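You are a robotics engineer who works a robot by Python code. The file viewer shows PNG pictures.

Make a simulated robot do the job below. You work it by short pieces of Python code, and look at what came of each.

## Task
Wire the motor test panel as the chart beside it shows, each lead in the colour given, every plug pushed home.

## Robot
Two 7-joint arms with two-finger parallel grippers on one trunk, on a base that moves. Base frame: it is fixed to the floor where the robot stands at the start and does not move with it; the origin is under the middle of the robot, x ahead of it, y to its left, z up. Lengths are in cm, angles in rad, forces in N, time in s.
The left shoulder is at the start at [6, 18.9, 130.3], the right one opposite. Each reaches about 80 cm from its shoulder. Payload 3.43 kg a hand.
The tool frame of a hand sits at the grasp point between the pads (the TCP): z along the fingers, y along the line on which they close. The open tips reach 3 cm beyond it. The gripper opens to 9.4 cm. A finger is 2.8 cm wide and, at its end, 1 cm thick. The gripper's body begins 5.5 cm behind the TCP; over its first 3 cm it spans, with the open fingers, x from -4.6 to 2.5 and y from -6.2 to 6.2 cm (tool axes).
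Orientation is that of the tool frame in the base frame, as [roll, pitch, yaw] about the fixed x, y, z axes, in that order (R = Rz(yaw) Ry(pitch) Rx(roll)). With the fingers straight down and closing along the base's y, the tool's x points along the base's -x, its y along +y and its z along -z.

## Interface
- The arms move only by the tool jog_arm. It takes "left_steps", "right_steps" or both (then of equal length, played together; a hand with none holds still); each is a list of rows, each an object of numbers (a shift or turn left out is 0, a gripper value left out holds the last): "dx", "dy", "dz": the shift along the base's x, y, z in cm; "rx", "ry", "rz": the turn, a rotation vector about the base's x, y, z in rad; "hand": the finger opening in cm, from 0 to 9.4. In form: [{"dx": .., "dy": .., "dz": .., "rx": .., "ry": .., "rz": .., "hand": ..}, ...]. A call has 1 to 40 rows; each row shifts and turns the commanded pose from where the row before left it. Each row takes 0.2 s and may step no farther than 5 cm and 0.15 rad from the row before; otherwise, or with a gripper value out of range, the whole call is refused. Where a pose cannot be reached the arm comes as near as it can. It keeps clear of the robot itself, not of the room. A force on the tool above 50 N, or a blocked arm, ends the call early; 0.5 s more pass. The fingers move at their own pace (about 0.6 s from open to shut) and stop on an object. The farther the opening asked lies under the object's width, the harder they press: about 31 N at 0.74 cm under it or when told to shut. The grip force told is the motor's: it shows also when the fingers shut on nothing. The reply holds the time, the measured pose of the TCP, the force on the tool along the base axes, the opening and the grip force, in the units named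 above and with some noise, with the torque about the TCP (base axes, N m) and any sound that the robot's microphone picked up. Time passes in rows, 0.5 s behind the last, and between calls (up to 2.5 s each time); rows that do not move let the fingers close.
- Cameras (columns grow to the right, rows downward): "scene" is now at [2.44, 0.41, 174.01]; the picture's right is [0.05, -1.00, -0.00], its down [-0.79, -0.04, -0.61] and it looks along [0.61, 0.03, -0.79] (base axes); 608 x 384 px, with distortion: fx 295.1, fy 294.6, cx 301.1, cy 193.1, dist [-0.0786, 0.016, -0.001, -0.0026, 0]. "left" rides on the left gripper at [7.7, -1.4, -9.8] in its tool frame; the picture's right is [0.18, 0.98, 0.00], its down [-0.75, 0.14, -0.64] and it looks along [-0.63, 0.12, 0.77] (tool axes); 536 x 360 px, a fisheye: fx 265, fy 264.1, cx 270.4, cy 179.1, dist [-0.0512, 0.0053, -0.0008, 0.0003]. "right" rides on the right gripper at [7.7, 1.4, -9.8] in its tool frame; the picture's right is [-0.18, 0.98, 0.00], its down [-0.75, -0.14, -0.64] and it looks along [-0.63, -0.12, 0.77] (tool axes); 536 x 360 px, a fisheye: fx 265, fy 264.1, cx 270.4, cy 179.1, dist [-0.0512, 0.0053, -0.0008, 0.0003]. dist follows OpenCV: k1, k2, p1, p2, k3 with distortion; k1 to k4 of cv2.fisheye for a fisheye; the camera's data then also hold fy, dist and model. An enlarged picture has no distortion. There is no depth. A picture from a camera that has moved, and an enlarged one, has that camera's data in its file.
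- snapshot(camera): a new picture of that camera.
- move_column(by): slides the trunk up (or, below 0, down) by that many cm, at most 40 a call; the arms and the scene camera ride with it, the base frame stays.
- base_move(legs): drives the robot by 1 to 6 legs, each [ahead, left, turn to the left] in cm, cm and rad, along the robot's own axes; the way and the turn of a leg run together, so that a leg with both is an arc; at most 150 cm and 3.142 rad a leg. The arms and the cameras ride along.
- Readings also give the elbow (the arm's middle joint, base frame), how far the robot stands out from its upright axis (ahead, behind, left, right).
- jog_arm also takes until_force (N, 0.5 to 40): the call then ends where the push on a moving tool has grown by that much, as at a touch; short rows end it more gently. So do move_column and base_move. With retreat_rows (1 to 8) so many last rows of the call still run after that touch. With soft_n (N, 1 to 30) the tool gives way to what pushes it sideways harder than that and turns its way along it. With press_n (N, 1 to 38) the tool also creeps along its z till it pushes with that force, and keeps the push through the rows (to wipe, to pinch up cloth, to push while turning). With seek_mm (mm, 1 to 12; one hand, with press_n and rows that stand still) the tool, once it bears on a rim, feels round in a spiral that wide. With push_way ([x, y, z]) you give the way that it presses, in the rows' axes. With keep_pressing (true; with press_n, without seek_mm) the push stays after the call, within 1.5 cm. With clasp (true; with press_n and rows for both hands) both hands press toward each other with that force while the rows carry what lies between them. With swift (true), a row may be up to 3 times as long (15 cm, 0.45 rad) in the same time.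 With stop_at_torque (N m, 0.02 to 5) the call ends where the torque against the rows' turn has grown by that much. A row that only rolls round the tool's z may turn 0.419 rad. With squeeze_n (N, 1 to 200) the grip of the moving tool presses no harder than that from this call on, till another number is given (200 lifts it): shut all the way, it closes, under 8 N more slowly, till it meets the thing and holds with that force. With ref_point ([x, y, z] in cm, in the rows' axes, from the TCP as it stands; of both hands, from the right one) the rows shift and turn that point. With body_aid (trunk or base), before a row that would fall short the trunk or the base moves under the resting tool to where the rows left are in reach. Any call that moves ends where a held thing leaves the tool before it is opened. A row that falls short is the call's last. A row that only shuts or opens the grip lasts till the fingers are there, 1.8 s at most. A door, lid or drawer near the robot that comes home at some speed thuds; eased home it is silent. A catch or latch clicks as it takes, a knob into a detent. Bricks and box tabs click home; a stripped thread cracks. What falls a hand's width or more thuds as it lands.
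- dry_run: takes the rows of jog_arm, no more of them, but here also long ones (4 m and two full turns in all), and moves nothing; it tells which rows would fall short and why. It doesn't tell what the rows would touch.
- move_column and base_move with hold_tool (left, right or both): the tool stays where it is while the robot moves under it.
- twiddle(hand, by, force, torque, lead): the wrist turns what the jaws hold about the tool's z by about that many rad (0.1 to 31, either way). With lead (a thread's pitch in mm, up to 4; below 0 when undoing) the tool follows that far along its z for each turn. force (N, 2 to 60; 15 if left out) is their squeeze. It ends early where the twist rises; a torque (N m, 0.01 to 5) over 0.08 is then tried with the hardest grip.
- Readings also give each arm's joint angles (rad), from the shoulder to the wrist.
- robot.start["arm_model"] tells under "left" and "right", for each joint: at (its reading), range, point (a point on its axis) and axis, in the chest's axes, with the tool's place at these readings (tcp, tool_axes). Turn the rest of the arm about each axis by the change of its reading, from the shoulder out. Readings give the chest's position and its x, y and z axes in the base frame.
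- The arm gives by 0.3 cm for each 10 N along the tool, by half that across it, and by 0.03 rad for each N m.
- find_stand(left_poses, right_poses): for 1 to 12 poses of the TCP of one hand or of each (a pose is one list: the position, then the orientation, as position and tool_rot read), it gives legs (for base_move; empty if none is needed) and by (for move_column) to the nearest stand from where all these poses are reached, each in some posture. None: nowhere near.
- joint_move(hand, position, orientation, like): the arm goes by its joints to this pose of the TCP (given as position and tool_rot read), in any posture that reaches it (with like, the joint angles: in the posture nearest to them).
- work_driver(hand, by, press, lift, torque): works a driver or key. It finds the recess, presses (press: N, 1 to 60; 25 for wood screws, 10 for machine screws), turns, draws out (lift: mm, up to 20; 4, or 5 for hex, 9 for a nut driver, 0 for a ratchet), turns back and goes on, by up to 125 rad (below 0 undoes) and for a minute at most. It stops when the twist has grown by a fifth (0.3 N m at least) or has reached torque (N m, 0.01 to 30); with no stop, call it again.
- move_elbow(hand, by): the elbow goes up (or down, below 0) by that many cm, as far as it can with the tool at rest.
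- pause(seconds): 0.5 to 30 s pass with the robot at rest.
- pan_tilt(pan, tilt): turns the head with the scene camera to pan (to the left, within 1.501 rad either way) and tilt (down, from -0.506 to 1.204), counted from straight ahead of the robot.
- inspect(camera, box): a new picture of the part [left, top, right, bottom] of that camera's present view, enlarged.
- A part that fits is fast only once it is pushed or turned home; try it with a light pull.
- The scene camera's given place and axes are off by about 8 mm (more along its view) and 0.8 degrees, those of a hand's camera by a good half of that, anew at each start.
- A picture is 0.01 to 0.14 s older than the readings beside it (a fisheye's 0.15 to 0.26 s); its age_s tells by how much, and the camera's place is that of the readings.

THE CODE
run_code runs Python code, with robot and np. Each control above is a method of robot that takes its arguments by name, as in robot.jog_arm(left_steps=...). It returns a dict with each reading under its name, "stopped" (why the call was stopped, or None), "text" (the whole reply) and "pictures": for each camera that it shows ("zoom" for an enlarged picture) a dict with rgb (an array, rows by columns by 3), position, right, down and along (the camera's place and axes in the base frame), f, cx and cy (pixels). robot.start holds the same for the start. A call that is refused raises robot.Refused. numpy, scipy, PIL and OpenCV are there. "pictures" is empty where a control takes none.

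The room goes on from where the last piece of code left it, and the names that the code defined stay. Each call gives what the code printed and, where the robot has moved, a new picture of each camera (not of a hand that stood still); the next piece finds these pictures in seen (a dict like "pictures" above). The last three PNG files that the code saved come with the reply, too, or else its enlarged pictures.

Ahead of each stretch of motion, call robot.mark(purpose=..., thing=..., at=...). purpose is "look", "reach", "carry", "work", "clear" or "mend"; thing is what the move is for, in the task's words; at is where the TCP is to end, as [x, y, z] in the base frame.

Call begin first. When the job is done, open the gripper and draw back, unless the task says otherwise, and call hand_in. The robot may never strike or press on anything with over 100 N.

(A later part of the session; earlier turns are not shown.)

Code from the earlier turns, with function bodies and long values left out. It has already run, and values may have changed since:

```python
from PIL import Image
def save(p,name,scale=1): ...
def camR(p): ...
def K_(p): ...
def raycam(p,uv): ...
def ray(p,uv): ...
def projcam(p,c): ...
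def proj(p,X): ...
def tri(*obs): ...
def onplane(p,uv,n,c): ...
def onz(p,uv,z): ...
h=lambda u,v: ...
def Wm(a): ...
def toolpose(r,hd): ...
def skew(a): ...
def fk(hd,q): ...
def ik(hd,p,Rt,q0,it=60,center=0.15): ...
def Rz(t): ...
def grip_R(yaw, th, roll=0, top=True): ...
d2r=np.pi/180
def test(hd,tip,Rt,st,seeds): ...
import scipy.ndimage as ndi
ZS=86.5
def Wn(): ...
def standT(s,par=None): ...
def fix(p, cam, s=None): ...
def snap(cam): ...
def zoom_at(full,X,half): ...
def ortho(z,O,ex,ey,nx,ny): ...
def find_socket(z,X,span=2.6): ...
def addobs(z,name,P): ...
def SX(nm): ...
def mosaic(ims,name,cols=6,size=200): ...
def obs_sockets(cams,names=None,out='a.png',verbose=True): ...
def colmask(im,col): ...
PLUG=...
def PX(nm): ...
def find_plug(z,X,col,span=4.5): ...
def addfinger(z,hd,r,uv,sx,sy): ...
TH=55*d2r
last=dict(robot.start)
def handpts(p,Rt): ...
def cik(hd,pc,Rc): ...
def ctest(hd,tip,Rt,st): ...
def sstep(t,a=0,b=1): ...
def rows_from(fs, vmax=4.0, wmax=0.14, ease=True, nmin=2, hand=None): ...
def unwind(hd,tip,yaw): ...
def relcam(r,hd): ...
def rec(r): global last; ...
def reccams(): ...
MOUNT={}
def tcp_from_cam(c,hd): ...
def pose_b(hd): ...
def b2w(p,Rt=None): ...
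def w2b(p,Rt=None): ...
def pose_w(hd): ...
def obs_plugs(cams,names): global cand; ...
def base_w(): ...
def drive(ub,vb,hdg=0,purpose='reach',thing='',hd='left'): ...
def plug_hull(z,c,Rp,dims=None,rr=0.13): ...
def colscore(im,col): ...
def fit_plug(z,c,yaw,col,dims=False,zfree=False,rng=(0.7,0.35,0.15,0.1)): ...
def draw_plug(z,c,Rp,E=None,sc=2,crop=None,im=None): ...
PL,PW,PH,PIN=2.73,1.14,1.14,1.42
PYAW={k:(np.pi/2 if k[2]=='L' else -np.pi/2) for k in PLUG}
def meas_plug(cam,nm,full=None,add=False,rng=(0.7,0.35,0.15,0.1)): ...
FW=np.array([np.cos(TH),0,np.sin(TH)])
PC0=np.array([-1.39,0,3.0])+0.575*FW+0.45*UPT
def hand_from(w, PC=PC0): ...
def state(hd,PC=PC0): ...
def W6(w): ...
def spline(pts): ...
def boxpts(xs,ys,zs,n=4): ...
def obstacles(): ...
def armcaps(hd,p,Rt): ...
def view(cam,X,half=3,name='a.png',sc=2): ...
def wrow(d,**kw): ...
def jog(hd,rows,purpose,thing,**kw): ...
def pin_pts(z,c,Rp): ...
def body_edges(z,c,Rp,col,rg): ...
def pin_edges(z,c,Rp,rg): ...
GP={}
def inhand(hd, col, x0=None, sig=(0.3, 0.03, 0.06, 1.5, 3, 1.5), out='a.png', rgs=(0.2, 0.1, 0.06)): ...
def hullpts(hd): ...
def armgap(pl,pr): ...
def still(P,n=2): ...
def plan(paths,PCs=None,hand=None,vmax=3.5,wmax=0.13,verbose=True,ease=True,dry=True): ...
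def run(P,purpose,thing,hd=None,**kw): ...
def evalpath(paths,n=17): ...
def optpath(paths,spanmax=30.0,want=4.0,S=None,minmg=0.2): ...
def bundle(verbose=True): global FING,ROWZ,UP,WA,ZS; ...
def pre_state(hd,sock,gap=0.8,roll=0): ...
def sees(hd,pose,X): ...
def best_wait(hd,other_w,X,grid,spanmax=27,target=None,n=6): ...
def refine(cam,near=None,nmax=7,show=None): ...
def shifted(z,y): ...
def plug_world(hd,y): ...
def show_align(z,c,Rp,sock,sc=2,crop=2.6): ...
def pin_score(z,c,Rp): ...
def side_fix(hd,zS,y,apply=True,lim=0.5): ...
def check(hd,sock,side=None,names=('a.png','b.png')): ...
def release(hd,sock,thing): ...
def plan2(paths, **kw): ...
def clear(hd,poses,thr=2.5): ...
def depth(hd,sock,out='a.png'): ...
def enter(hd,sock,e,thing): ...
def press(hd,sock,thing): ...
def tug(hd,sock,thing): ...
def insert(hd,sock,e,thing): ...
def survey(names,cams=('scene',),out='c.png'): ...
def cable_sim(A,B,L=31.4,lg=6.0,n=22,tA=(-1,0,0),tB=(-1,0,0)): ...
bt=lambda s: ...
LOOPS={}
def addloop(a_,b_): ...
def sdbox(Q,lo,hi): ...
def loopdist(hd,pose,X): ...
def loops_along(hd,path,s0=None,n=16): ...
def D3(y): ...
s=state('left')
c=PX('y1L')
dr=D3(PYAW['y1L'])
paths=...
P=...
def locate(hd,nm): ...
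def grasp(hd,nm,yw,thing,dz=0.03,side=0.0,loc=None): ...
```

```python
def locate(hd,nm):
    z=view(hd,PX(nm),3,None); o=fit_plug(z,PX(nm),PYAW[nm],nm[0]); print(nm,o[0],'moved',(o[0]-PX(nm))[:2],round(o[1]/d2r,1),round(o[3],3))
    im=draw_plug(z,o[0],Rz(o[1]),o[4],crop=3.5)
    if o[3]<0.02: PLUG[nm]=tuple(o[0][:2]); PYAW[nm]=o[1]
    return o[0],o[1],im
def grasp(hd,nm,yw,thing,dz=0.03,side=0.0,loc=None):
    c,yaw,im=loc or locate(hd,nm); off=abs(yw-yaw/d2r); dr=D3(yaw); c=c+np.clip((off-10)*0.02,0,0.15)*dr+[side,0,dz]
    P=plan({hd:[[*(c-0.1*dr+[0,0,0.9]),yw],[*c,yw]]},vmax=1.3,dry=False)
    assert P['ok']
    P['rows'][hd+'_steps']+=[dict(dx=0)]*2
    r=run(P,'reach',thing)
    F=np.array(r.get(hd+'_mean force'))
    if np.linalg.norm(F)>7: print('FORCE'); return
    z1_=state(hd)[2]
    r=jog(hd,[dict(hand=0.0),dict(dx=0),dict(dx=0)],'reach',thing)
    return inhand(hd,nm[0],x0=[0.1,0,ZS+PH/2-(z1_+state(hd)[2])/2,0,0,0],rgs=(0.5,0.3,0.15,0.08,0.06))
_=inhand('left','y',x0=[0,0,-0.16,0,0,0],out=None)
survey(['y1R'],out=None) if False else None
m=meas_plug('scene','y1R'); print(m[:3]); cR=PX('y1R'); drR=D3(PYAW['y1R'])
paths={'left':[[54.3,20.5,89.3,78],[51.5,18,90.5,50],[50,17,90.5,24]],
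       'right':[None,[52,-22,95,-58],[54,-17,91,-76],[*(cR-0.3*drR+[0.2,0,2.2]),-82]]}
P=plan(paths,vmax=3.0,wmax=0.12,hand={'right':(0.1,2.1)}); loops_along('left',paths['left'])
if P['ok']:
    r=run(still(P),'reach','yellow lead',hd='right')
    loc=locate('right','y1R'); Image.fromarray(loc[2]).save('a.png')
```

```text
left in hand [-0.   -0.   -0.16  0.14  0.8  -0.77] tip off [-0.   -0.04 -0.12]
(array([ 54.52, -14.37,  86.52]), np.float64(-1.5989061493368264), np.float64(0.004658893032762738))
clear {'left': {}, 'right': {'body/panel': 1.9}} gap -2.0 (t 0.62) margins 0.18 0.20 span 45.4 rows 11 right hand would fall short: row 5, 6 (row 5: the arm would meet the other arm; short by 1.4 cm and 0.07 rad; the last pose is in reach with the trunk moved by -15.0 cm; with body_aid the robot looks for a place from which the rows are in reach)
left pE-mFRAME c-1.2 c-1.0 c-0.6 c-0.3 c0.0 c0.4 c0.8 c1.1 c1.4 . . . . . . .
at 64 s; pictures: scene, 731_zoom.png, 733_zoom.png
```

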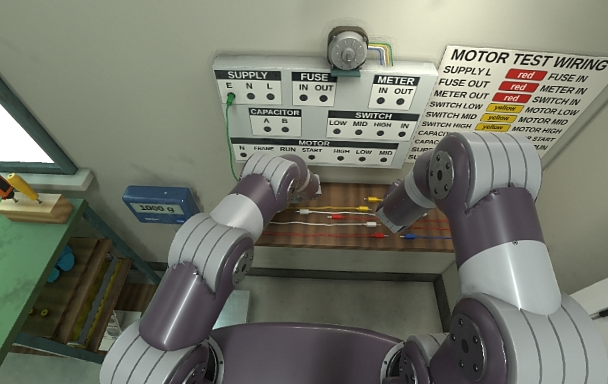

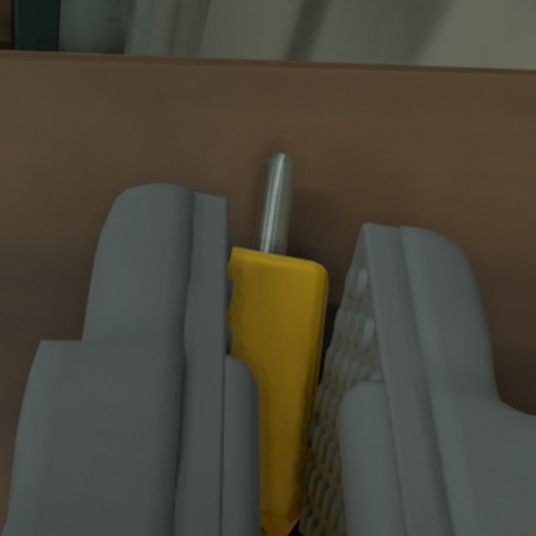

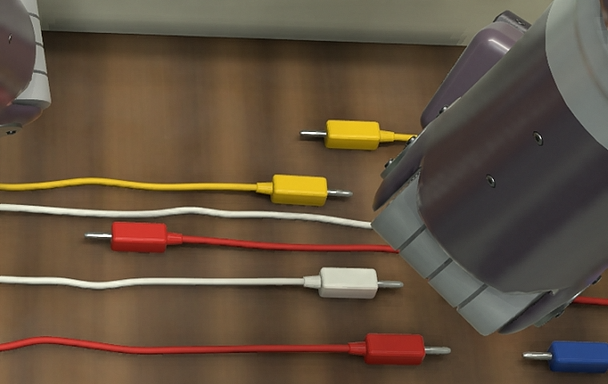

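```python
def warp(t,w):
    x=np.clip((t-w[0])/(w[1]-w[0]),0,1); a_=0.25 if w[0]>0 else 0; b_=0.3 if w[1]<1 else 0
    vv=1/(1-a_/2-b_/2)
    return vv*x*x/(2*a_) if x<a_ else (1-vv*(1-x)**2/(2*b_) if x>1-b_ and b_>0 else vv*(x-a_/2))
def plan(paths,win=None,hand=None,vmax=3.5,wmax=0.13,verbose=True,ease=True,dry=True,loops=True):
    fs={};poses={}; T=np.linspace(0,1,31); win=win or {}
    for hd in('left','right'):
        s0=state(hd)
        if hd in paths:
            sp=spline([s0]+[s0 if w is None else w for w in paths[hd]]); g=(lambda sp,w:lambda t:hand_from(sp(warp(t,w))))(sp,win.get(hd,(0,1)))
            fs[hd]=(lambda g:lambda t:w2b(*g(t)))(g); poses[hd]=[g(t) for t in T]
        else: poses[hd]=[hand_from(s0)]*len(T)
    rows=rows_from(fs,vmax=vmax,wmax=wmax,hand=hand,ease=ease); P=dict(rows=rows,end={hd:f(1)[0] for hd,f in fs.items()},ok=True)
    if verbose:
        G=np.array([armgap(a_,b_) for a_,b_ in zip(poses['left'],poses['right'])]); txt=robot.dry_run(**rows)['text'] if dry else 'every row'
        cl={hd:clear(hd,poses[hd]) for hd in paths}
        bad=[k for hd in cl for k,v in cl[hd].items() if v<(0.8 if not k.startswith('fing') else -0.3)]
        span=max(np.linalg.norm(a_[0]+a_[1]@(PC0-2.3*FW)-b_[0]-b_[1]@(PC0-2.3*FW)) for a_,b_ in zip(poses['left'],poses['right']))
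        print('clear',cl,'gap %.1f (t %.2f) margins %.2f %.2f span %.1f'%(G[:,0].min(),T[G[:,0].argmin()],G[:,1].min(),G[:,2].min(),span),'rows',len(next(iter(rows.values()))),txt)
        P['ok']=txt.startswith('every row') and G[:,0].min()>1.5 and not bad; P['span']=span
        if loops:
          for hd in paths:
            for nm,X in LOOPS.items():
                o=[]
                for ps in poses[hd][::2]:
                    d=loopdist(hd,ps,X); k=min(d,key=d.get); o.append(f'{k}{d[k]:.1f}' if d[k]<0.5 else '.')
                if set(o)!={'.'}: print('  loop',hd,nm,' '.join(o))
    return P
paths={'left':[[54.3,20.5,89.3,76],[51.5,18.3,90.5,48],[50,17,90.5,24]],
       'right':[[52,-23,95,-58],[54,-18,91,-76],[*(cR-0.3*drR+[0.2,0,2.2]),-82]]}
P=plan(paths,win={'left':(0,.65),'right':(.2,1)},vmax=3.0,wmax=0.12,hand={'right':(0.1,2.1)})
if P['ok']:
    r=run(still(P),'reach','yellow lead',hd='right')
    loc=locate('right','y1R'); Image.fromarray(loc[2]).save('a.png')
```

```text
clear {'left': {}, 'right': {'body/panel': 1.9}} gap 4.2 (t 1.00) margins 0.18 0.20 span 45.4 rows 13 every row is in reach
  loop left pE-mFRAME c-1.2 c-0.7 c-0.1 c0.4 . . . . . . . . . . . .
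left state [49.97 16.95 90.65 24.31  0.03 -0.31] F [ 0.15 -0.01 -0.3 ] w 1.08 31.1 q [-0.45  0.4   1.02  1.61  0.94 -0.89  3.03]
right state [ 54.8  -14.02  88.96 -81.94  -0.09   0.25] F [ 0.08  0.02 -0.03] w 2.22 0.0 q [-0.43  1.12  0.4   0.94  2.17 -1.27  2.46]
y1R [ 54.78 -13.74  86.52] moved [0.23 0.65] -93.5 0.012
at 68 s; pictures: scene, right, left, a.png
```

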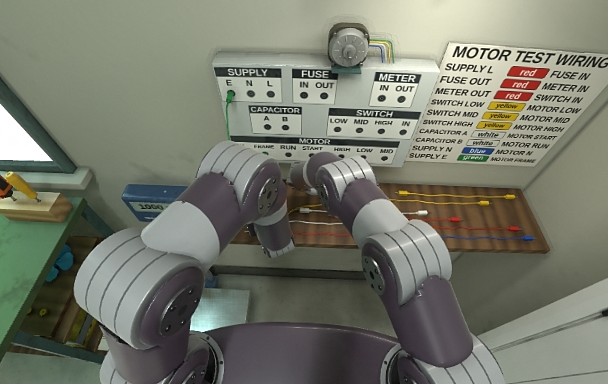

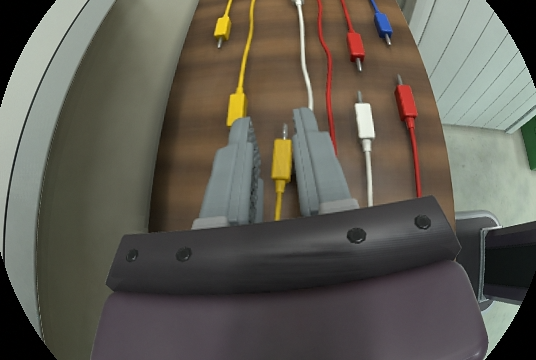

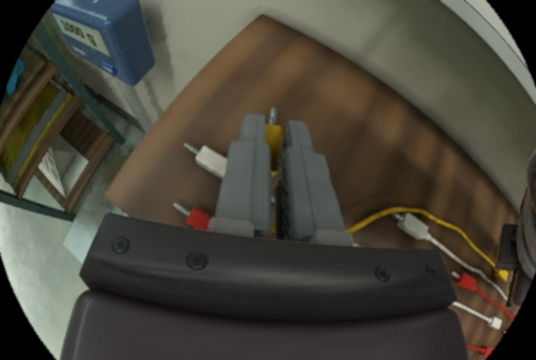

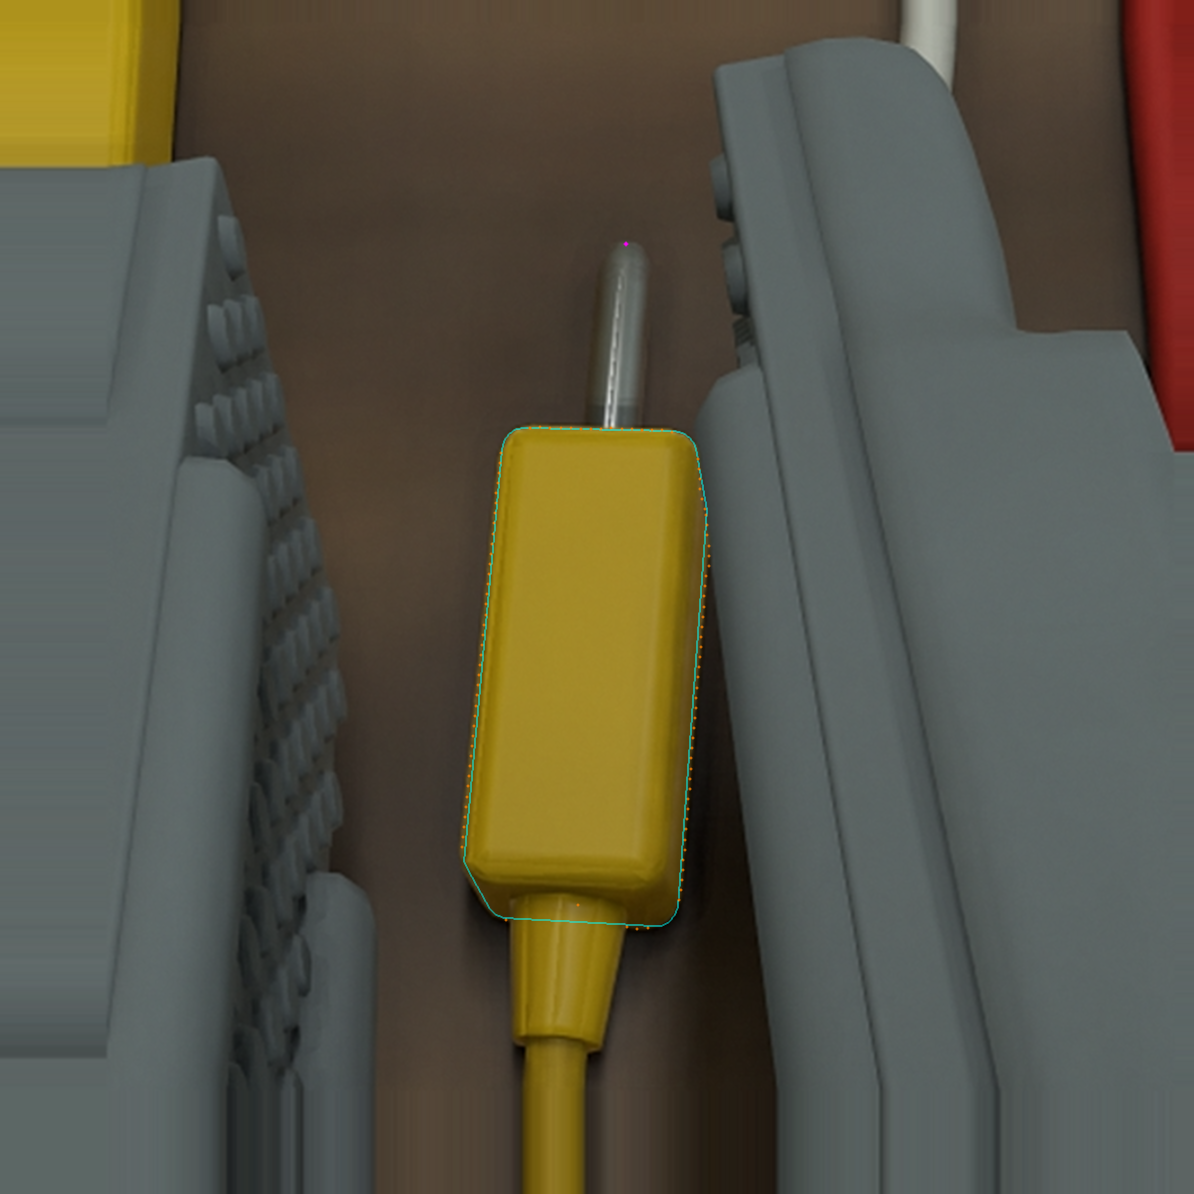

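```python
_=grasp('right','y1R',-83,'yellow lead',side=0.08,loc=loc)
wL=pre_state('left','mHIGH',0.7,0); print(wL)
o=best_wait('right',wL,SX('mHIGH'),[(48,52,55),(-28,-25,-22),(108,112,116),(-25,-15,-5),(5,15,25)],target=pre_state('right','sHIGH',4,20))
```

```text
clear {'right': {'body/panel': 1.8}} gap 3.1 (t 1.00) margins 0.19 0.61 span 28.6 rows 4 every row
right state [ 54.8  -13.82  86.66 -83.29   0.05   0.05] F [ 0.68 -1.79  6.2 ] w 2.21 0.0 q [-0.43  1.22  0.37  0.87  2.19 -1.28  2.46]
right state [ 54.63 -13.74  86.55 -83.46  -0.22   0.6 ] F [-1.59 -1.48  8.36] w 1.1 31.4 q [-0.43  1.23  0.37  0.86  2.19 -1.29  2.46]
right in hand [ 0.03  0.01 -0.1   0.52 -0.45  0.9 ] tip off [ 0.03  0.05 -0.12]
[ 56.91  -5.7  102.6    0.54   0.    -0.56]
8.3 (55, -22, 116, -15, 5) 5.4 0.22 True [167. 204.]
7.8 (48, -25, 116, -25, 5) 5.5 0.24 True [136. 194.]
7.5 (52, -22, 116, -25, 5) 3.4 0.35 True [160. 207.]
7.4 (52, -25, 112, -25, 5) 4.6 0.22 True [125. 215.]
6.0 (55, -22, 116, -25, 5) 4.8 0.47 False [168. 227.]
5.8 (52, -25, 116, -25, 5) 5.6 0.35 False [145. 218.]
at 70 s; pictures: scene, right, a.png
```

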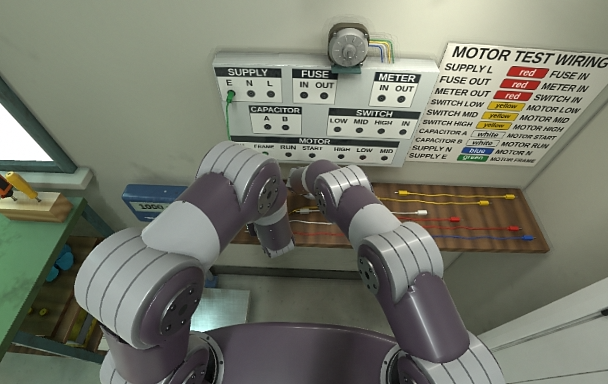

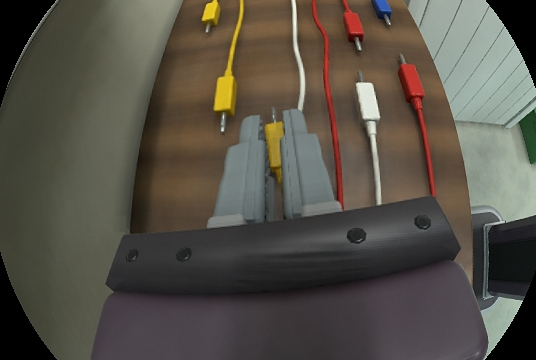

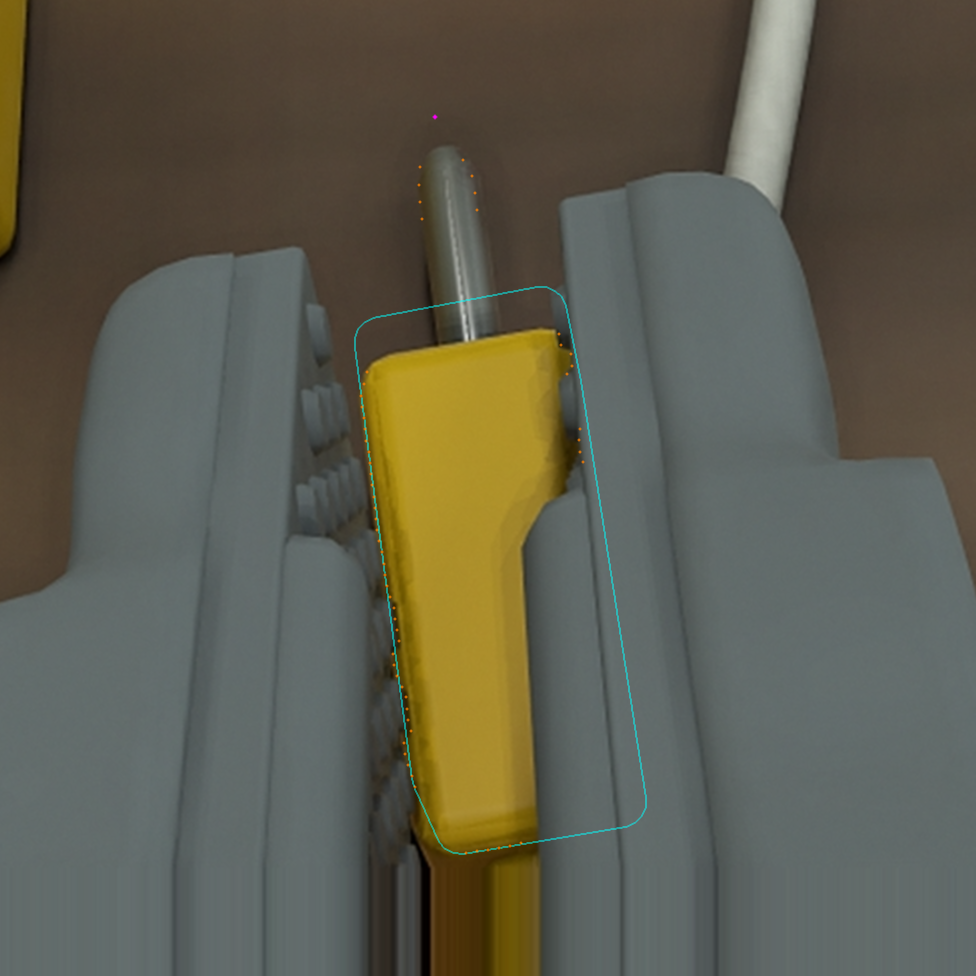

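```python
def front_scan(hd,col,hh):
    p,Rt=pose_w(hd); B=Rt@grip_R(0,TH).T; c0=p+Rt@PC0; z=zoom_at(snap(hd),c0+B[:,0]*1.2,2.6); S=colscore(np.asarray(z['rgb']),col)
    f=np.arange(-0.9,1.0,0.01); V=0
    for yy in(-0.3,-0.2,0,0.2,0.3):
        uv=proj(z,c0+np.c_[f+PL/2-0.03,0*f+yy,0*f+hh+PH/2-0.06]@B.T); V=V+ndi.map_coordinates(S,[uv[:,1],uv[:,0]],order=1,mode='nearest')
    return f[np.argmax(-ndi.gaussian_filter1d(V,2,order=1))]
def inhand2(hd,col,hh,out='a.png'):
    f=front_scan(hd,col,hh); return inhand(hd,col,x0=[f,0,hh,0,0,0],sig=(0.08,0.03,0.04,1.5,2.5,1.5),rgs=(0.1,0.07,0.06),out=out)
def grasp(hd,nm,yw,thing,dz=0.06,side=0.0,loc=None):
    c,yaw,im=loc or locate(hd,nm); off=abs(yw-yaw/d2r); dr=D3(yaw); c=c+(np.clip((off-10)*0.02,0,0.15)-0.12)*dr+[side,0,dz]
    P=plan({hd:[[*(c-0.1*dr+[0,0,0.9]),yw],[*c,yw]]},vmax=1.3,dry=False)
    assert P['ok']
    P['rows'][hd+'_steps']+=[dict(dx=0)]*2
    r=run(P,'reach',thing)
    F=np.array(r.get(hd+'_mean force'))
    if np.linalg.norm(F)>9: print('FORCE'); return
    z1_=state(hd)[2]
    r=jog(hd,[dict(hand=0.0),dict(dx=0),dict(dx=0)],'reach',thing)
    return inhand2(hd,nm[0],ZS+PH/2-(z1_+state(hd)[2])/2)
_=inhand2('right','y',-0.12)
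paths={'left':[[50.3,16.5,92,22],[50,15,96,12],[50.5,6,101,3],[51,-5.5,102.6,0],list(wL)],
       'right':[[54.8,-14,90,-81],[55,-13.5,96,-48,2],[53,-17,106,-24,6],[52,-23,114,-20,8],[52,-24,116,-20,8]]}
P=plan(paths,vmax=3.2,wmax=0.12)
```

```text
right in hand [-0.21  0.01 -0.12  0.1   1.2   0.86] tip off [-0.21  0.05 -0.07]
clear {'left': {'fing/panel': 2.4}, 'right': {'body/panel': 2.1}} gap 1.9 (t 0.27) margins 0.18 0.12 span 28.5 rows 15 every row is in reach
at 70 s; pictures: scene, a.png
```

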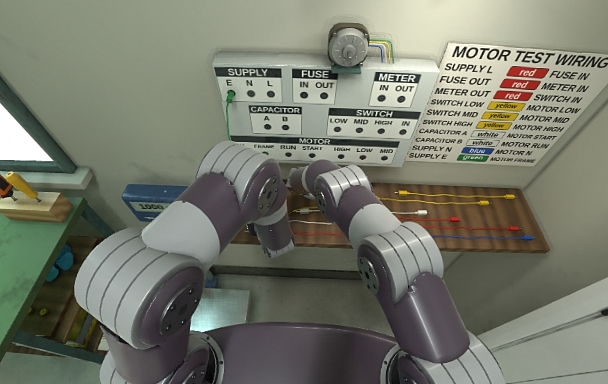

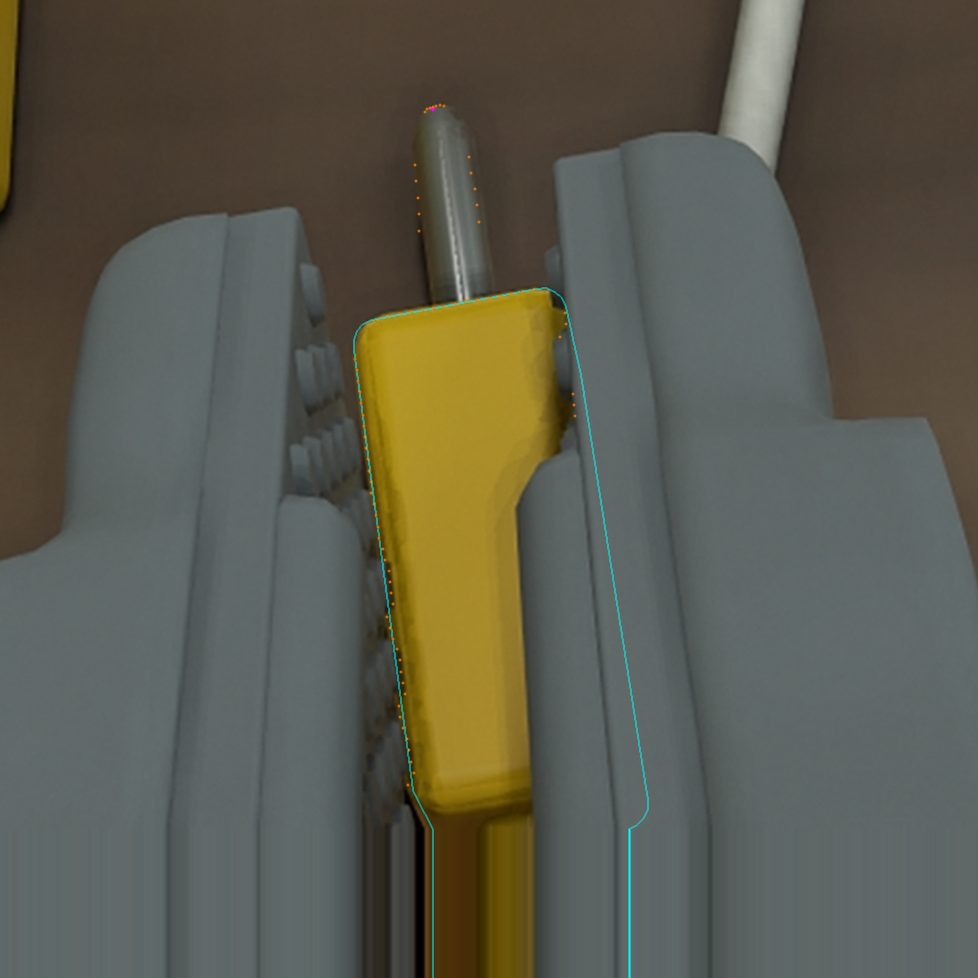

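```python
def measure(hd,sock,side=True,lim=0.4):
    ot='left' if hd=='right' else 'right'
    f,y=refine(hd,SX(sock),nmax=5); g=GP[hd]; x=g['x'].copy()
    inhand(hd,g['col'],x0=x,sig=(0.05,0.03,0.03,1.5,2.0,1.5),rgs=(0.1,0.07,0.06),out=None)
    c,Rp,tip,_=plug_world(hd,y); ims=[]
    z=shifted(zoom_at(f,c+Rp[:,0]*1.6,2.8),y); z2=None
    if side:
        f2=snap(ot); z2=zoom_at(f2,tip,2.6)
        if z2 is not None:
            f2,y2=refine(ot,SX(sock),nmax=6); z2=shifted(z2,y2); s=side_fix(hd,z2,y,apply=False,lim=lim)
        else: print('no side view')
    ims=[('own',show_align(z,c,Rp,sock,crop=2.2))]+([('side',show_align(z2,c,Rp,sock,sc=5,crop=2.2))] if z2 is not None else [])
    mosaic(ims,'a.png',cols=2,size=620); print('tip-socket',tip-SX(sock))
    return dict(e=tip-SX(sock),y=y,z2=z2,hd=hd,sock=sock)
def use_side(M):
    side_fix(M['hd'],M['z2'],M['y'],lim=0.4); M['e']=plug_world(M['hd'],M['y'])[2]-SX(M['sock']); print(M['e']); return M['e']
JUST={}
paths={'left':[[50,17.5,92,20],[49.5,16.5,96,11],[50.5,7,101,3],[51,-5.5,102.6,0],list(wL)],
       'right':[[54.8,-14.2,90.3,-81],[55.5,-14,96,-48,2],[53,-17,106,-24,7],[52,-23,114,-21,9],[52,-24,116,-21,9]]}
P=plan(paths,vmax=3.2,wmax=0.12)
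if P['ok'] and P['span']<30.5:
    r=run(still(P),'carry','yellow lead to MOTOR HIGH',hd='left')
    M=measure('left','mHIGH')
```

```text
clear {'left': {'fing/panel': 2.4}, 'right': {'body/panel': 2.1}} gap 3.0 (t 0.00) margins 0.16 0.11 span 29.0 rows 15 every row is in reach
left state [ 57.08  -5.77 102.4    0.42  -0.07  -0.45] F [ 0.06 -0.02 -0.23] w 1.08 30.9 q [-0.72  0.43  0.73  1.33  1.33 -0.59  2.33]
right state [ 52.25 -23.87 115.98 -20.81   9.26  -0.92] F [-0.3  -0.14 -0.11] w 1.1 30.8 q [ 0.12 -0.28  0.73  1.9   0.6  -0.19  2.82]
left refined ['mLOW', 'mSTART', 'mMID', 'sHIGH', 'mRUN'] [0.01 0.14 0.13] [-0.06 -0.02  0.04] rms 0.007
left in hand [ 0.01  0.01 -0.16  0.42  1.1   0.21] tip off [ 0.01  0.02 -0.1 ]
right refined ['mHIGH', 'mLOW', 'mSTART', 'sLOW', 'sMID', 'sHIGH'] [-0.1  -0.1   0.01] [-0.17 -0.02  0.04] rms 0.007
side view: shift along ray 0.00 ->  [ 0. -0. -0.] score 0.7 0.31
tip-socket [-0.5   0.11 -0.04]
at 75 s; pictures: scene, right, left, a.png
```

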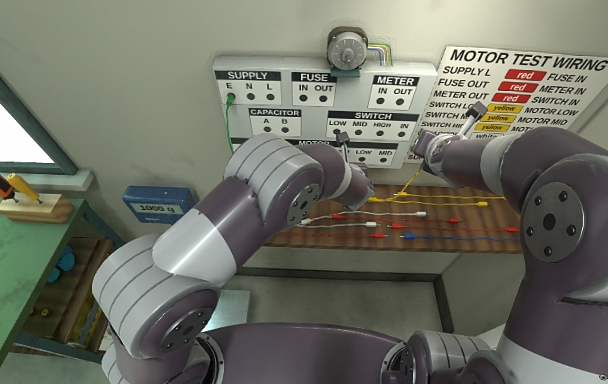

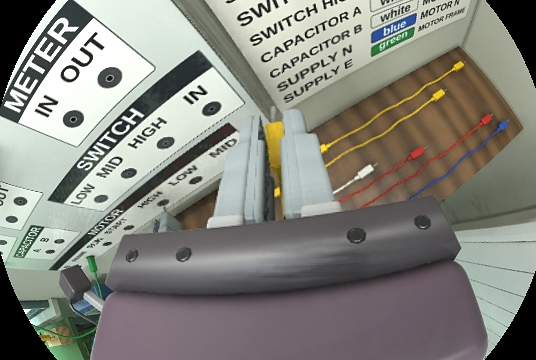

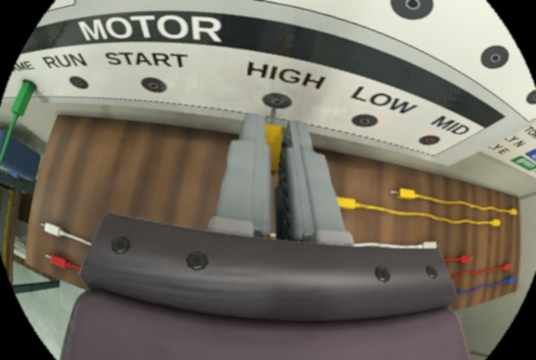

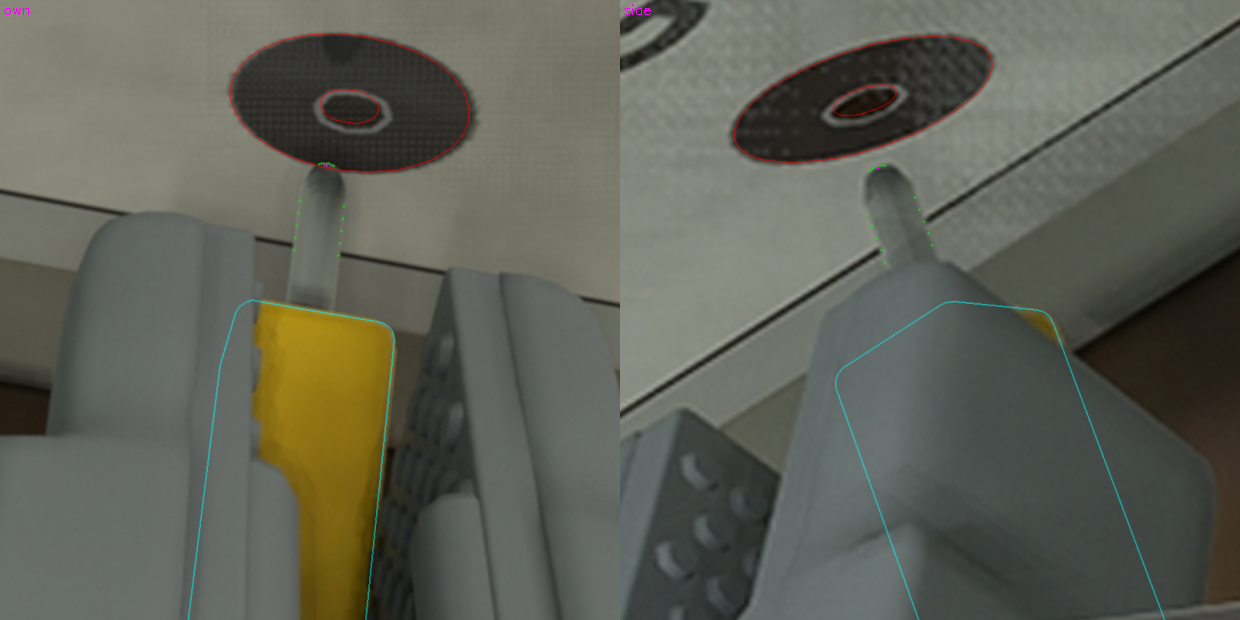

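```python
ok=insert('left','mHIGH',M['e'],'yellow plug into MOTOR HIGH')
wR=pre_state('right','sHIGH',0.7,-20); print(wR,armcaps('right',*hand_from(wR))[1],armcaps('right',*hand_from(pre_state('right','sHIGH',0.7,20)))[1])
```

```text
left state [ 58.02  -5.95 102.78   0.38  -0.14  -0.41] F [-2.85  0.94  1.9 ] w 1.08 31.7 q [-0.7   0.46  0.7   1.3   1.35 -0.58  2.3 ]
left refined ['mLOW', 'mSTART', 'sMID', 'mMID', 'sHIGH'] [-0.06  0.19 -0.13] [-0.03 -0.    0.06] rms 0.006
tip-socket [ 0.37 -0.01  0.07]
left state [ 58.86  -5.91 102.68   0.35   0.17  -0.93] F [-6.42  0.97  4.  ] w 1.08 31.4 q [-0.69  0.5   0.67  1.28  1.38 -0.56  2.25]
STOPPED stopped in row 13 (left hand): the force on the tool changed by as much as was asked; the commanded pose now lies on the row's line, as far along as the tool got
['heard: snap', "stopped in row 13 (left hand): the force on the tool changed by as much as was asked; the commanded pose now lies on the row's line, as far along as the tool got"]
left state [ 58.94  -5.87 102.79   0.3   -0.27  -0.26] F [1.93 0.09 0.6 ] w 1.08 30.9 q [-0.69  0.48  0.69  1.28  1.35 -0.56  2.29]
left refined ['mLOW', 'mSTART', 'sMID', 'mMID', 'sHIGH'] [ 0.02  0.14 -0.15] [-0.07  0.02  0.01] rms 0.007
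tip-socket [ 1.37 -0.    0.07]
HOME
[ 57.11 -14.73 112.2   -0.85 -20.    -0.58] 0.5567090785657789 -0.9591820798164327
at 81 s; pictures: scene, left, a.png
```

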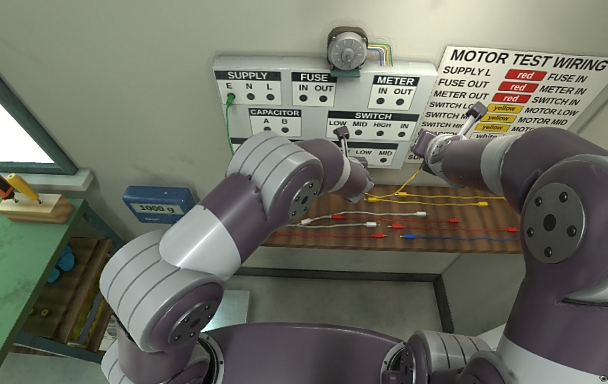

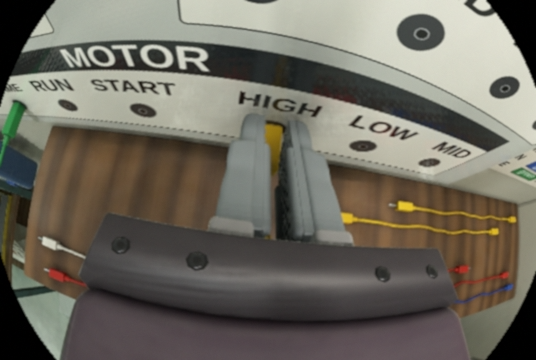

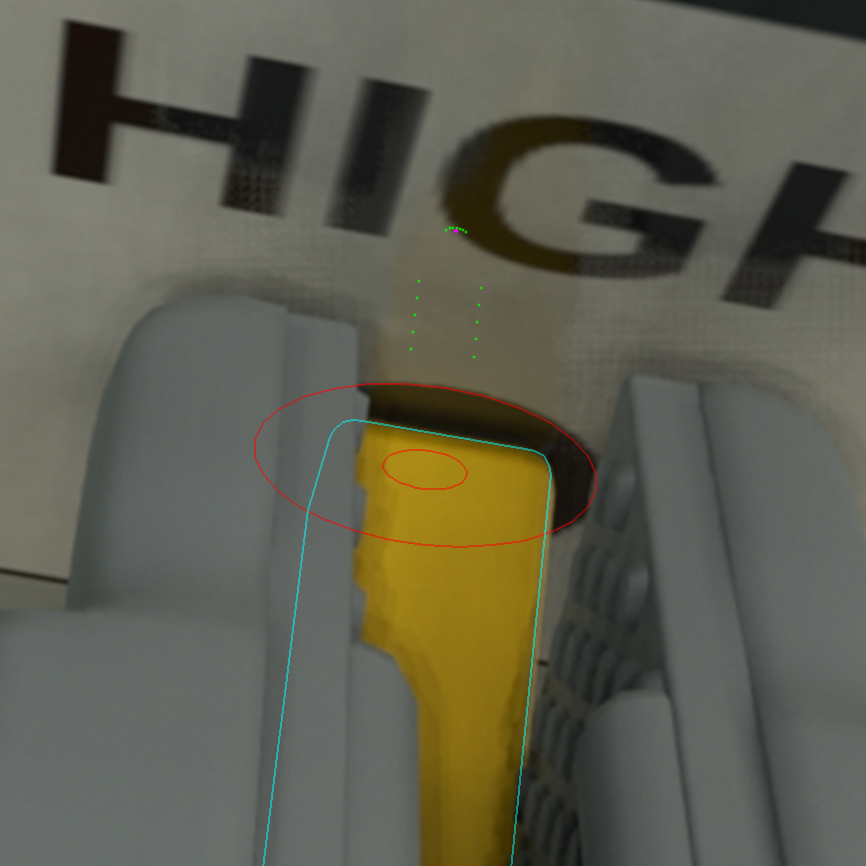

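```python
def press(hd,sock,thing):
    F=-b2w(np.array(last.get(hd+'_ft_force')))[0]
    r=jog(hd,[wrow([0.22,0,0])]*5+[wrow([0.14,0,0])]*10,'work',thing,until_force=float(np.clip(16.5-F,9,15)))
    return 'snap' in r['text'],r
wR=pre_state('right','sHIGH',0.7,-18)
o=best_wait('left',wR,SX('sHIGH'),[(46,50),(2,5,8),(106,110,114),(-10,0,10),(0,10)],spanmax=None,target=state('left'),n=4)
JUST={'left':'mHIGH'}; s=state('left'); wl=list(o[0][1])
paths={'left':[list(s+[-2.6,0,1.8,0,0,0]),[52,-3,106.5,0,2],wl],'right':[[52,-21,114.5,-12,-5],[52.5,-14.8,112.2,-1,-18],list(wR)]}
win={'left':(0,.8),'right':(.15,1)}
P=plan(paths,win=win,vmax=3.0)
if P['ok']:
    release('left','mHIGH','yellow lead')
    P=plan(paths,win=win,vmax=3.0,verbose=False)
    r=run(still(P),'carry','yellow lead to SWITCH HIGH',hd='right')
    M=measure('right','sHIGH')
```

```text
8.9 (50, 2, 106, 0, 0) 4.9 0.4 True [483.  53.]
8.5 (50, 2, 110, -10, 0) 5.2 0.33 True [437.  46.]
8.4 (46, 2, 106, 0, 0) 5.7 0.34 True [469.  24.]
8.4 (50, 5, 110, -10, 10) 6.9 0.45 True [468.  35.]
clear {'left': {'fing/panel': 0.4}, 'right': {'fing/panel': 2.2}} gap 4.6 (t 0.47) margins 0.40 0.10 span 22.6 rows 9 every row is in reach
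left state [ 58.71  -5.91 102.6    0.31  -0.27  -0.34] F [ 0.75 -0.59 -0.09] w 2.19 0.1 q [-0.69  0.48  0.69  1.28  1.35 -0.56  2.29]
left state [ 49.91   2.08 106.3   -0.04   0.12  -0.13] F [-0.18  0.1  -0.08] w 2.19 0.0 q [-0.68 -0.04  0.96  1.67  1.13 -0.6   2.52]
right state [ 57.22 -14.54 112.34  -0.64 -17.99  -0.54] F [ 0.32 -0.15 -0.03] w 1.1 31.7 q [-0.19  0.1   0.52  1.9   0.85 -0.46  2.21]
right refined ['sHIGH', 'sIN', 'sMID', 'sLOW', 'mSTART'] [-0.14  0.03 -0.09] [-0.12  0.05  0.1 ] rms 0.006
right in hand [-0.19 -0.   -0.12 -0.52  1.53 -0.19] tip off [-0.19 -0.01 -0.04]
left refined ['sMID', 'mLOW', 'mMID', 'mSTART', 'mRUN', 'mN'] [ 0.11  0.16 -0.02] [-0.16 -0.03  0.01] rms 0.010
side view: shift along ray 0.12 ->  [ 0.06 -0.03 -0.1 ] score 0.42 0.33
tip-socket [-0.72  0.17  0.1 ]
at 84 s; pictures: scene, right, left, a.png
```

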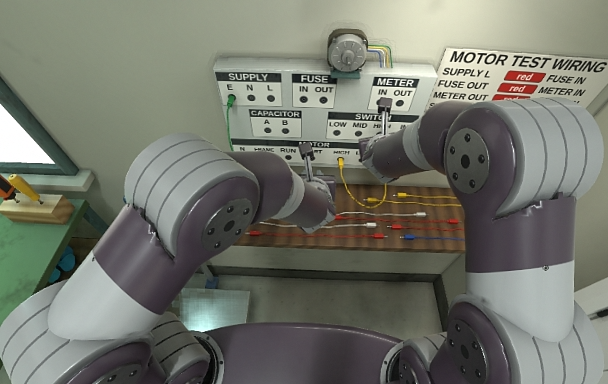

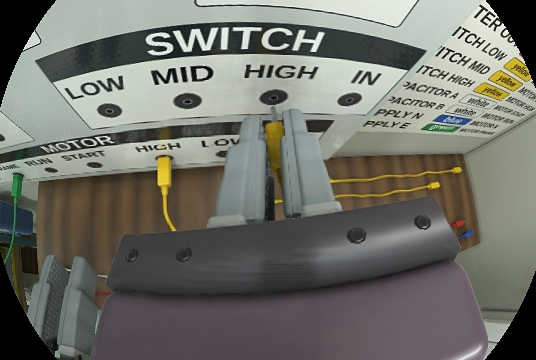

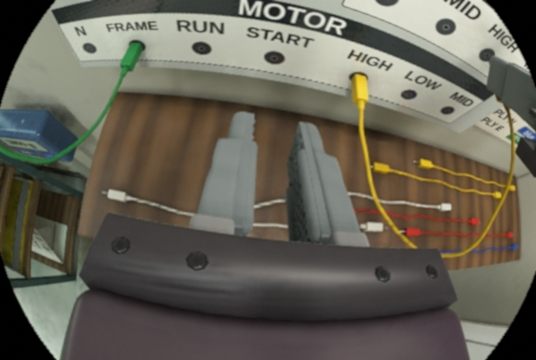

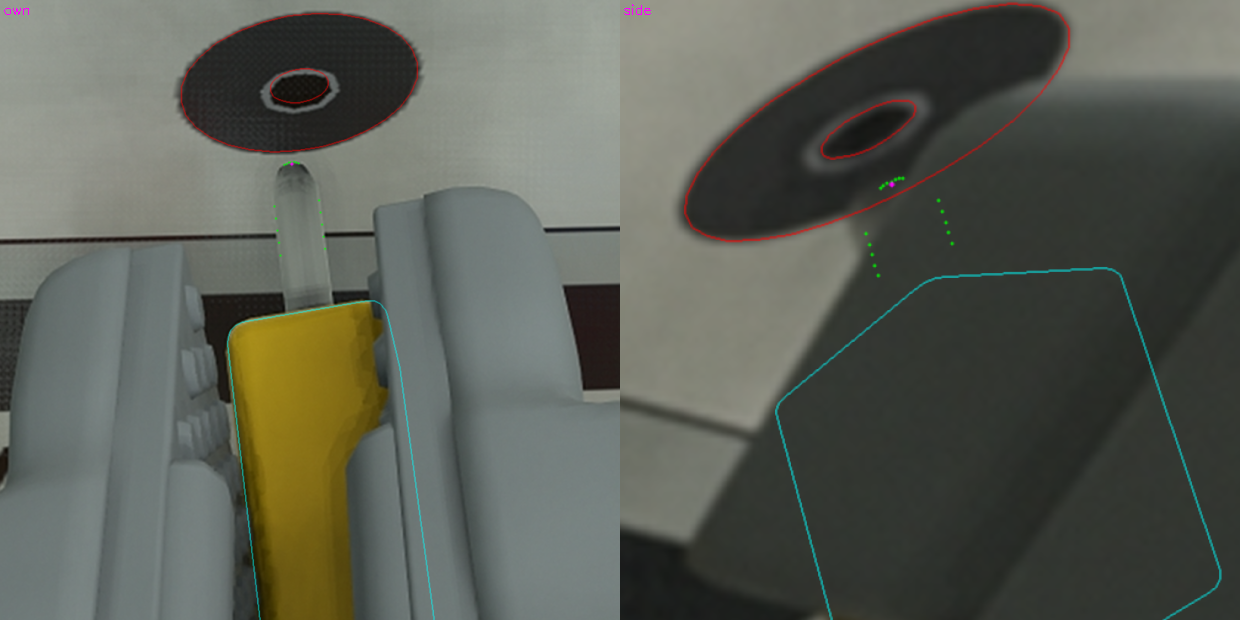

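```python
e=use_side(M)
ok=insert('right','sHIGH',e-[0,0,0.02],'yellow plug into SWITCH HIGH')
addloop('sHIGH','mHIGH'); X=LOOPS['sHIGH-mHIGH']; print(X[::7])
```

```text
side view: shift along ray 0.12 ->  [ 0.06 -0.03 -0.1 ] score 0.42 0.33
[-0.66  0.14 -0.01]
right state [ 58.34 -14.83 112.2   -0.41 -17.92  -0.6 ] F [-2.06  2.68  0.9 ] w 1.1 31.1 q [-0.17  0.13  0.5   1.86  0.85 -0.44  2.19]
right refined ['sIN', 'sMID', 'sLOW', 'mSTART', 'mRUN'] [-0.04  0.15  0.03] [-0.12  0.06  0.12] rms 0.007
tip-socket [ 0.55 -0.02 -0.04]
right state [ 59.08 -14.75 112.18  -0.63 -17.84  -0.96] F [-7.05 -0.3   1.2 ] w 1.1 30.7 q [-0.17  0.17  0.48  1.83  0.89 -0.42  2.15]
STOPPED stopped in row 10 (right hand): the force on the tool changed by as much as was asked; the commanded pose now lies on the row's line, as far along as the tool got
['heard: snap', "stopped in row 10 (right hand): the force on the tool changed by as much as was asked; the commanded pose now lies on the row's line, as far along as the tool got"]
right state [ 59.11 -14.65 112.08  -0.39 -17.84  -0.75] F [ 2.79  2.58 -0.16] w 1.1 31.2 q [-0.17  0.15  0.5   1.83  0.85 -0.43  2.18]
right refined ['sIN', 'sMID', 'tOUT', 'sLOW', 'mSTART'] [ 0.05 -0.03  0.16] [-0.07  0.02  0.09] rms 0.005
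tip-socket [ 1.43 -0.02 -0.03]
HOME
[[ 56.74 -14.74 112.09]
 [ 53.77 -15.   111.08]
 [ 51.41 -15.43 109.  ]
 [ 49.54 -15.65 106.44]
 [ 48.08 -15.26 103.65]
 [ 47.31 -13.78 100.98]
 [ 47.66 -11.23  99.22]
 [ 49.2   -8.53  99.08]
 [ 51.45  -6.68 100.26]
 [ 54.11  -5.86 101.78]]
at 89 s; pictures: scene, right, a.png
```

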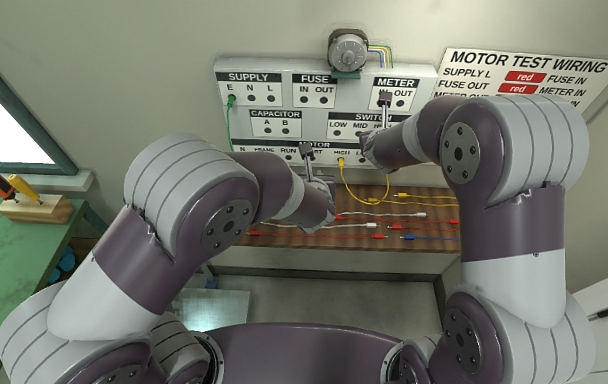

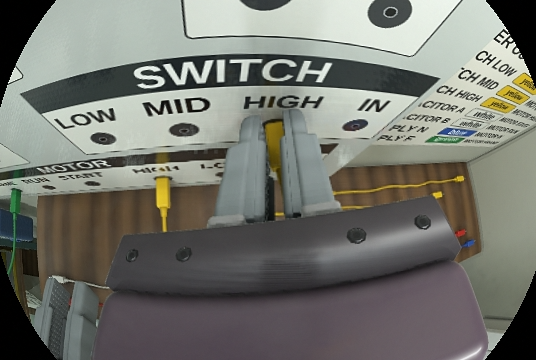

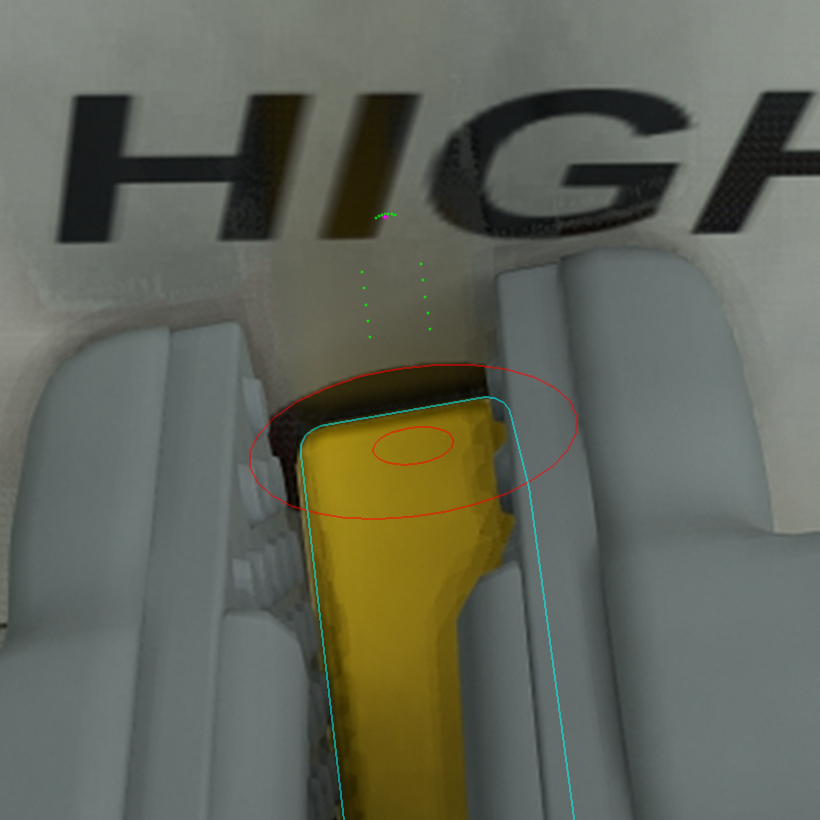

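```python
def pre_drive(w,ub,vb):
    u0,v0,_=base_w(); w=W6(w).copy(); w[0]-=ub-u0; w[1]-=vb-v0; return list(w)
def sweep(ws,ub,vb):
    u0,v0,_=base_w()
    for hd,w in ws.items():
        poses=[hand_from(W6(w)+np.r_[(ub-u0)*t,(vb-v0)*t,0,0,0,0]) for t in np.linspace(0,1,15)]
        print(' sweep',hd,clear(hd,poses),{nm:round(min(min(loopdist(hd,ps,X).values()) for ps in poses),1) for nm,X in LOOPS.items()})
JUST={'right':'sHIGH'}; s=state('right'); ST=(6,-25)
wl=pre_drive([44,-19,99,50,0],*ST); wr=pre_drive([50,-61,103,-22,-12],*ST); print(wl,wr)
paths={'right':[list(s+[-2.6,0.4,1.8,0,0,0]),[50,-16,116,-6,-16],[45,-26,111,-16,-14],wr],'left':[[45,4,104,15],wl]}
win={'left':(.2,1)}
P=plan(paths,win=win,vmax=4.0); sweep({'left':wl,'right':wr},*ST)
```

```text
[np.float64(38.04941561809789), np.float64(8.912534651585798), np.float64(99.0), np.float64(50.0), np.float64(0.0), np.float64(0.0)] [np.float64(44.04941561809789), np.float64(-33.0874653484142), np.float64(103.0), np.float64(-22.0), np.float64(-12.0), np.float64(0.0)]
clear {'right': {'fing/panel': 0.2}, 'left': {}} gap 5.0 (t 0.20) margins 0.39 0.19 span 39.9 rows 10 every row is in reach
 sweep left {} {'pE-mFRAME': np.float64(13.2), 'sHIGH-mHIGH': np.float64(2.1)}
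 sweep right {} {'pE-mFRAME': np.float64(42.5), 'sHIGH-mHIGH': np.float64(12.6)}
at 89 s; pictures: scene
```

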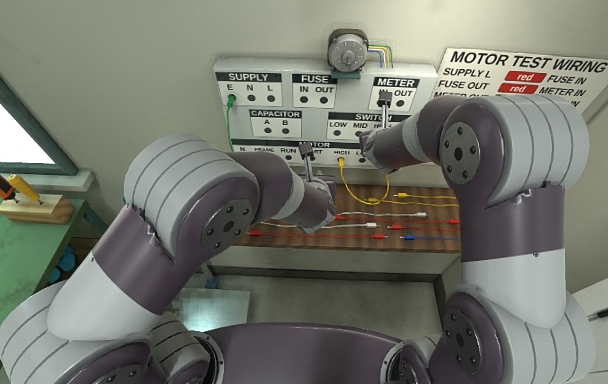

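```python
release('right','sHIGH','yellow lead')
P=plan(paths,win=win,vmax=4.0,verbose=False)
r=run(P,'clear','yellow lead',hd='right')
if not r['stopped']:
    r=drive(*ST,thing='second yellow lead')
    JUST={}
    survey(['y2L','y2R','y3L','y3R'],cams=('scene','left','right'))
    c=PX('y2L'); dr=D3(PYAW['y2L'])
    paths={'left':[[48,-21,92,70],[56,-20.5,89,78],[*(c-1.2*dr+[0,0,1.8]),78]]}
    P=plan(paths,vmax=3.5)
```

```text
right state [ 59.16 -14.81 112.17  -0.33 -17.67  -0.67] F [-0.16  0.33  0.26] w 2.2 0.0 q [-0.17  0.15  0.5   1.83  0.86 -0.42  2.17]
left state [37.94  8.75 98.93 49.97 -0.11  0.21] F [ 0.51 -0.38 -0.3 ] w 2.19 0.0 q [-0.96  0.25  0.93  1.58  2.05 -1.11  2.72]
right state [ 43.74 -33.04 103.01 -22.53 -12.4   -0.04] F [-0.47 -0.48  0.2 ] w 2.2 0.0 q [ 0.32 -0.19  1.03  2.02  0.29 -0.71  2.78]
drive None [  6.42 -25.35   0.01]
scene y2L [ 58.26 -17.71] [ 0.03 -0.18] 97.1 0.076 BAD
scene y2R [ 57.96 -53.67] [-0.15 -0.13] -88.6 0.006 
scene y3L [ 60.46 -27.55] [-0.34  0.13] 64.1 0.09 BAD
scene y3R [ 60.58 -63.54] [-0.38  0.06] -113.1 0.045 BAD
left y2L [ 58.12 -17.04] [-0.11  0.5 ] 90.2 0.005 
left y2R [ 58.22 -53.58] [0.25 0.09] -92.3 0.017 BAD
left y3L [ 60.66 -27.08] [-0.15  0.61] 90.7 0.004 
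left y3R [ 61.   -63.65] [ 0.03 -0.05] -89.4 0.002 
right y2L [ 58.27 -17.25] [ 0.15 -0.21] 89.1 0.028 BAD
right y2R [ 57.97 -53.48] [0.   0.19] -88.7 0.007 
right y3L [ 60.78 -27.23] [ 0.12 -0.15] 88.5 0.018 BAD
right y3R [ 60.88 -63.56] [-0.11  0.09] -89.7 0.005 
clear {'left': {}} gap 6.8 (t 0.27) margins 0.37 0.21 span 43.0 rows 8 every row is in reach
at 95 s; pictures: scene, right, left, c.png
```

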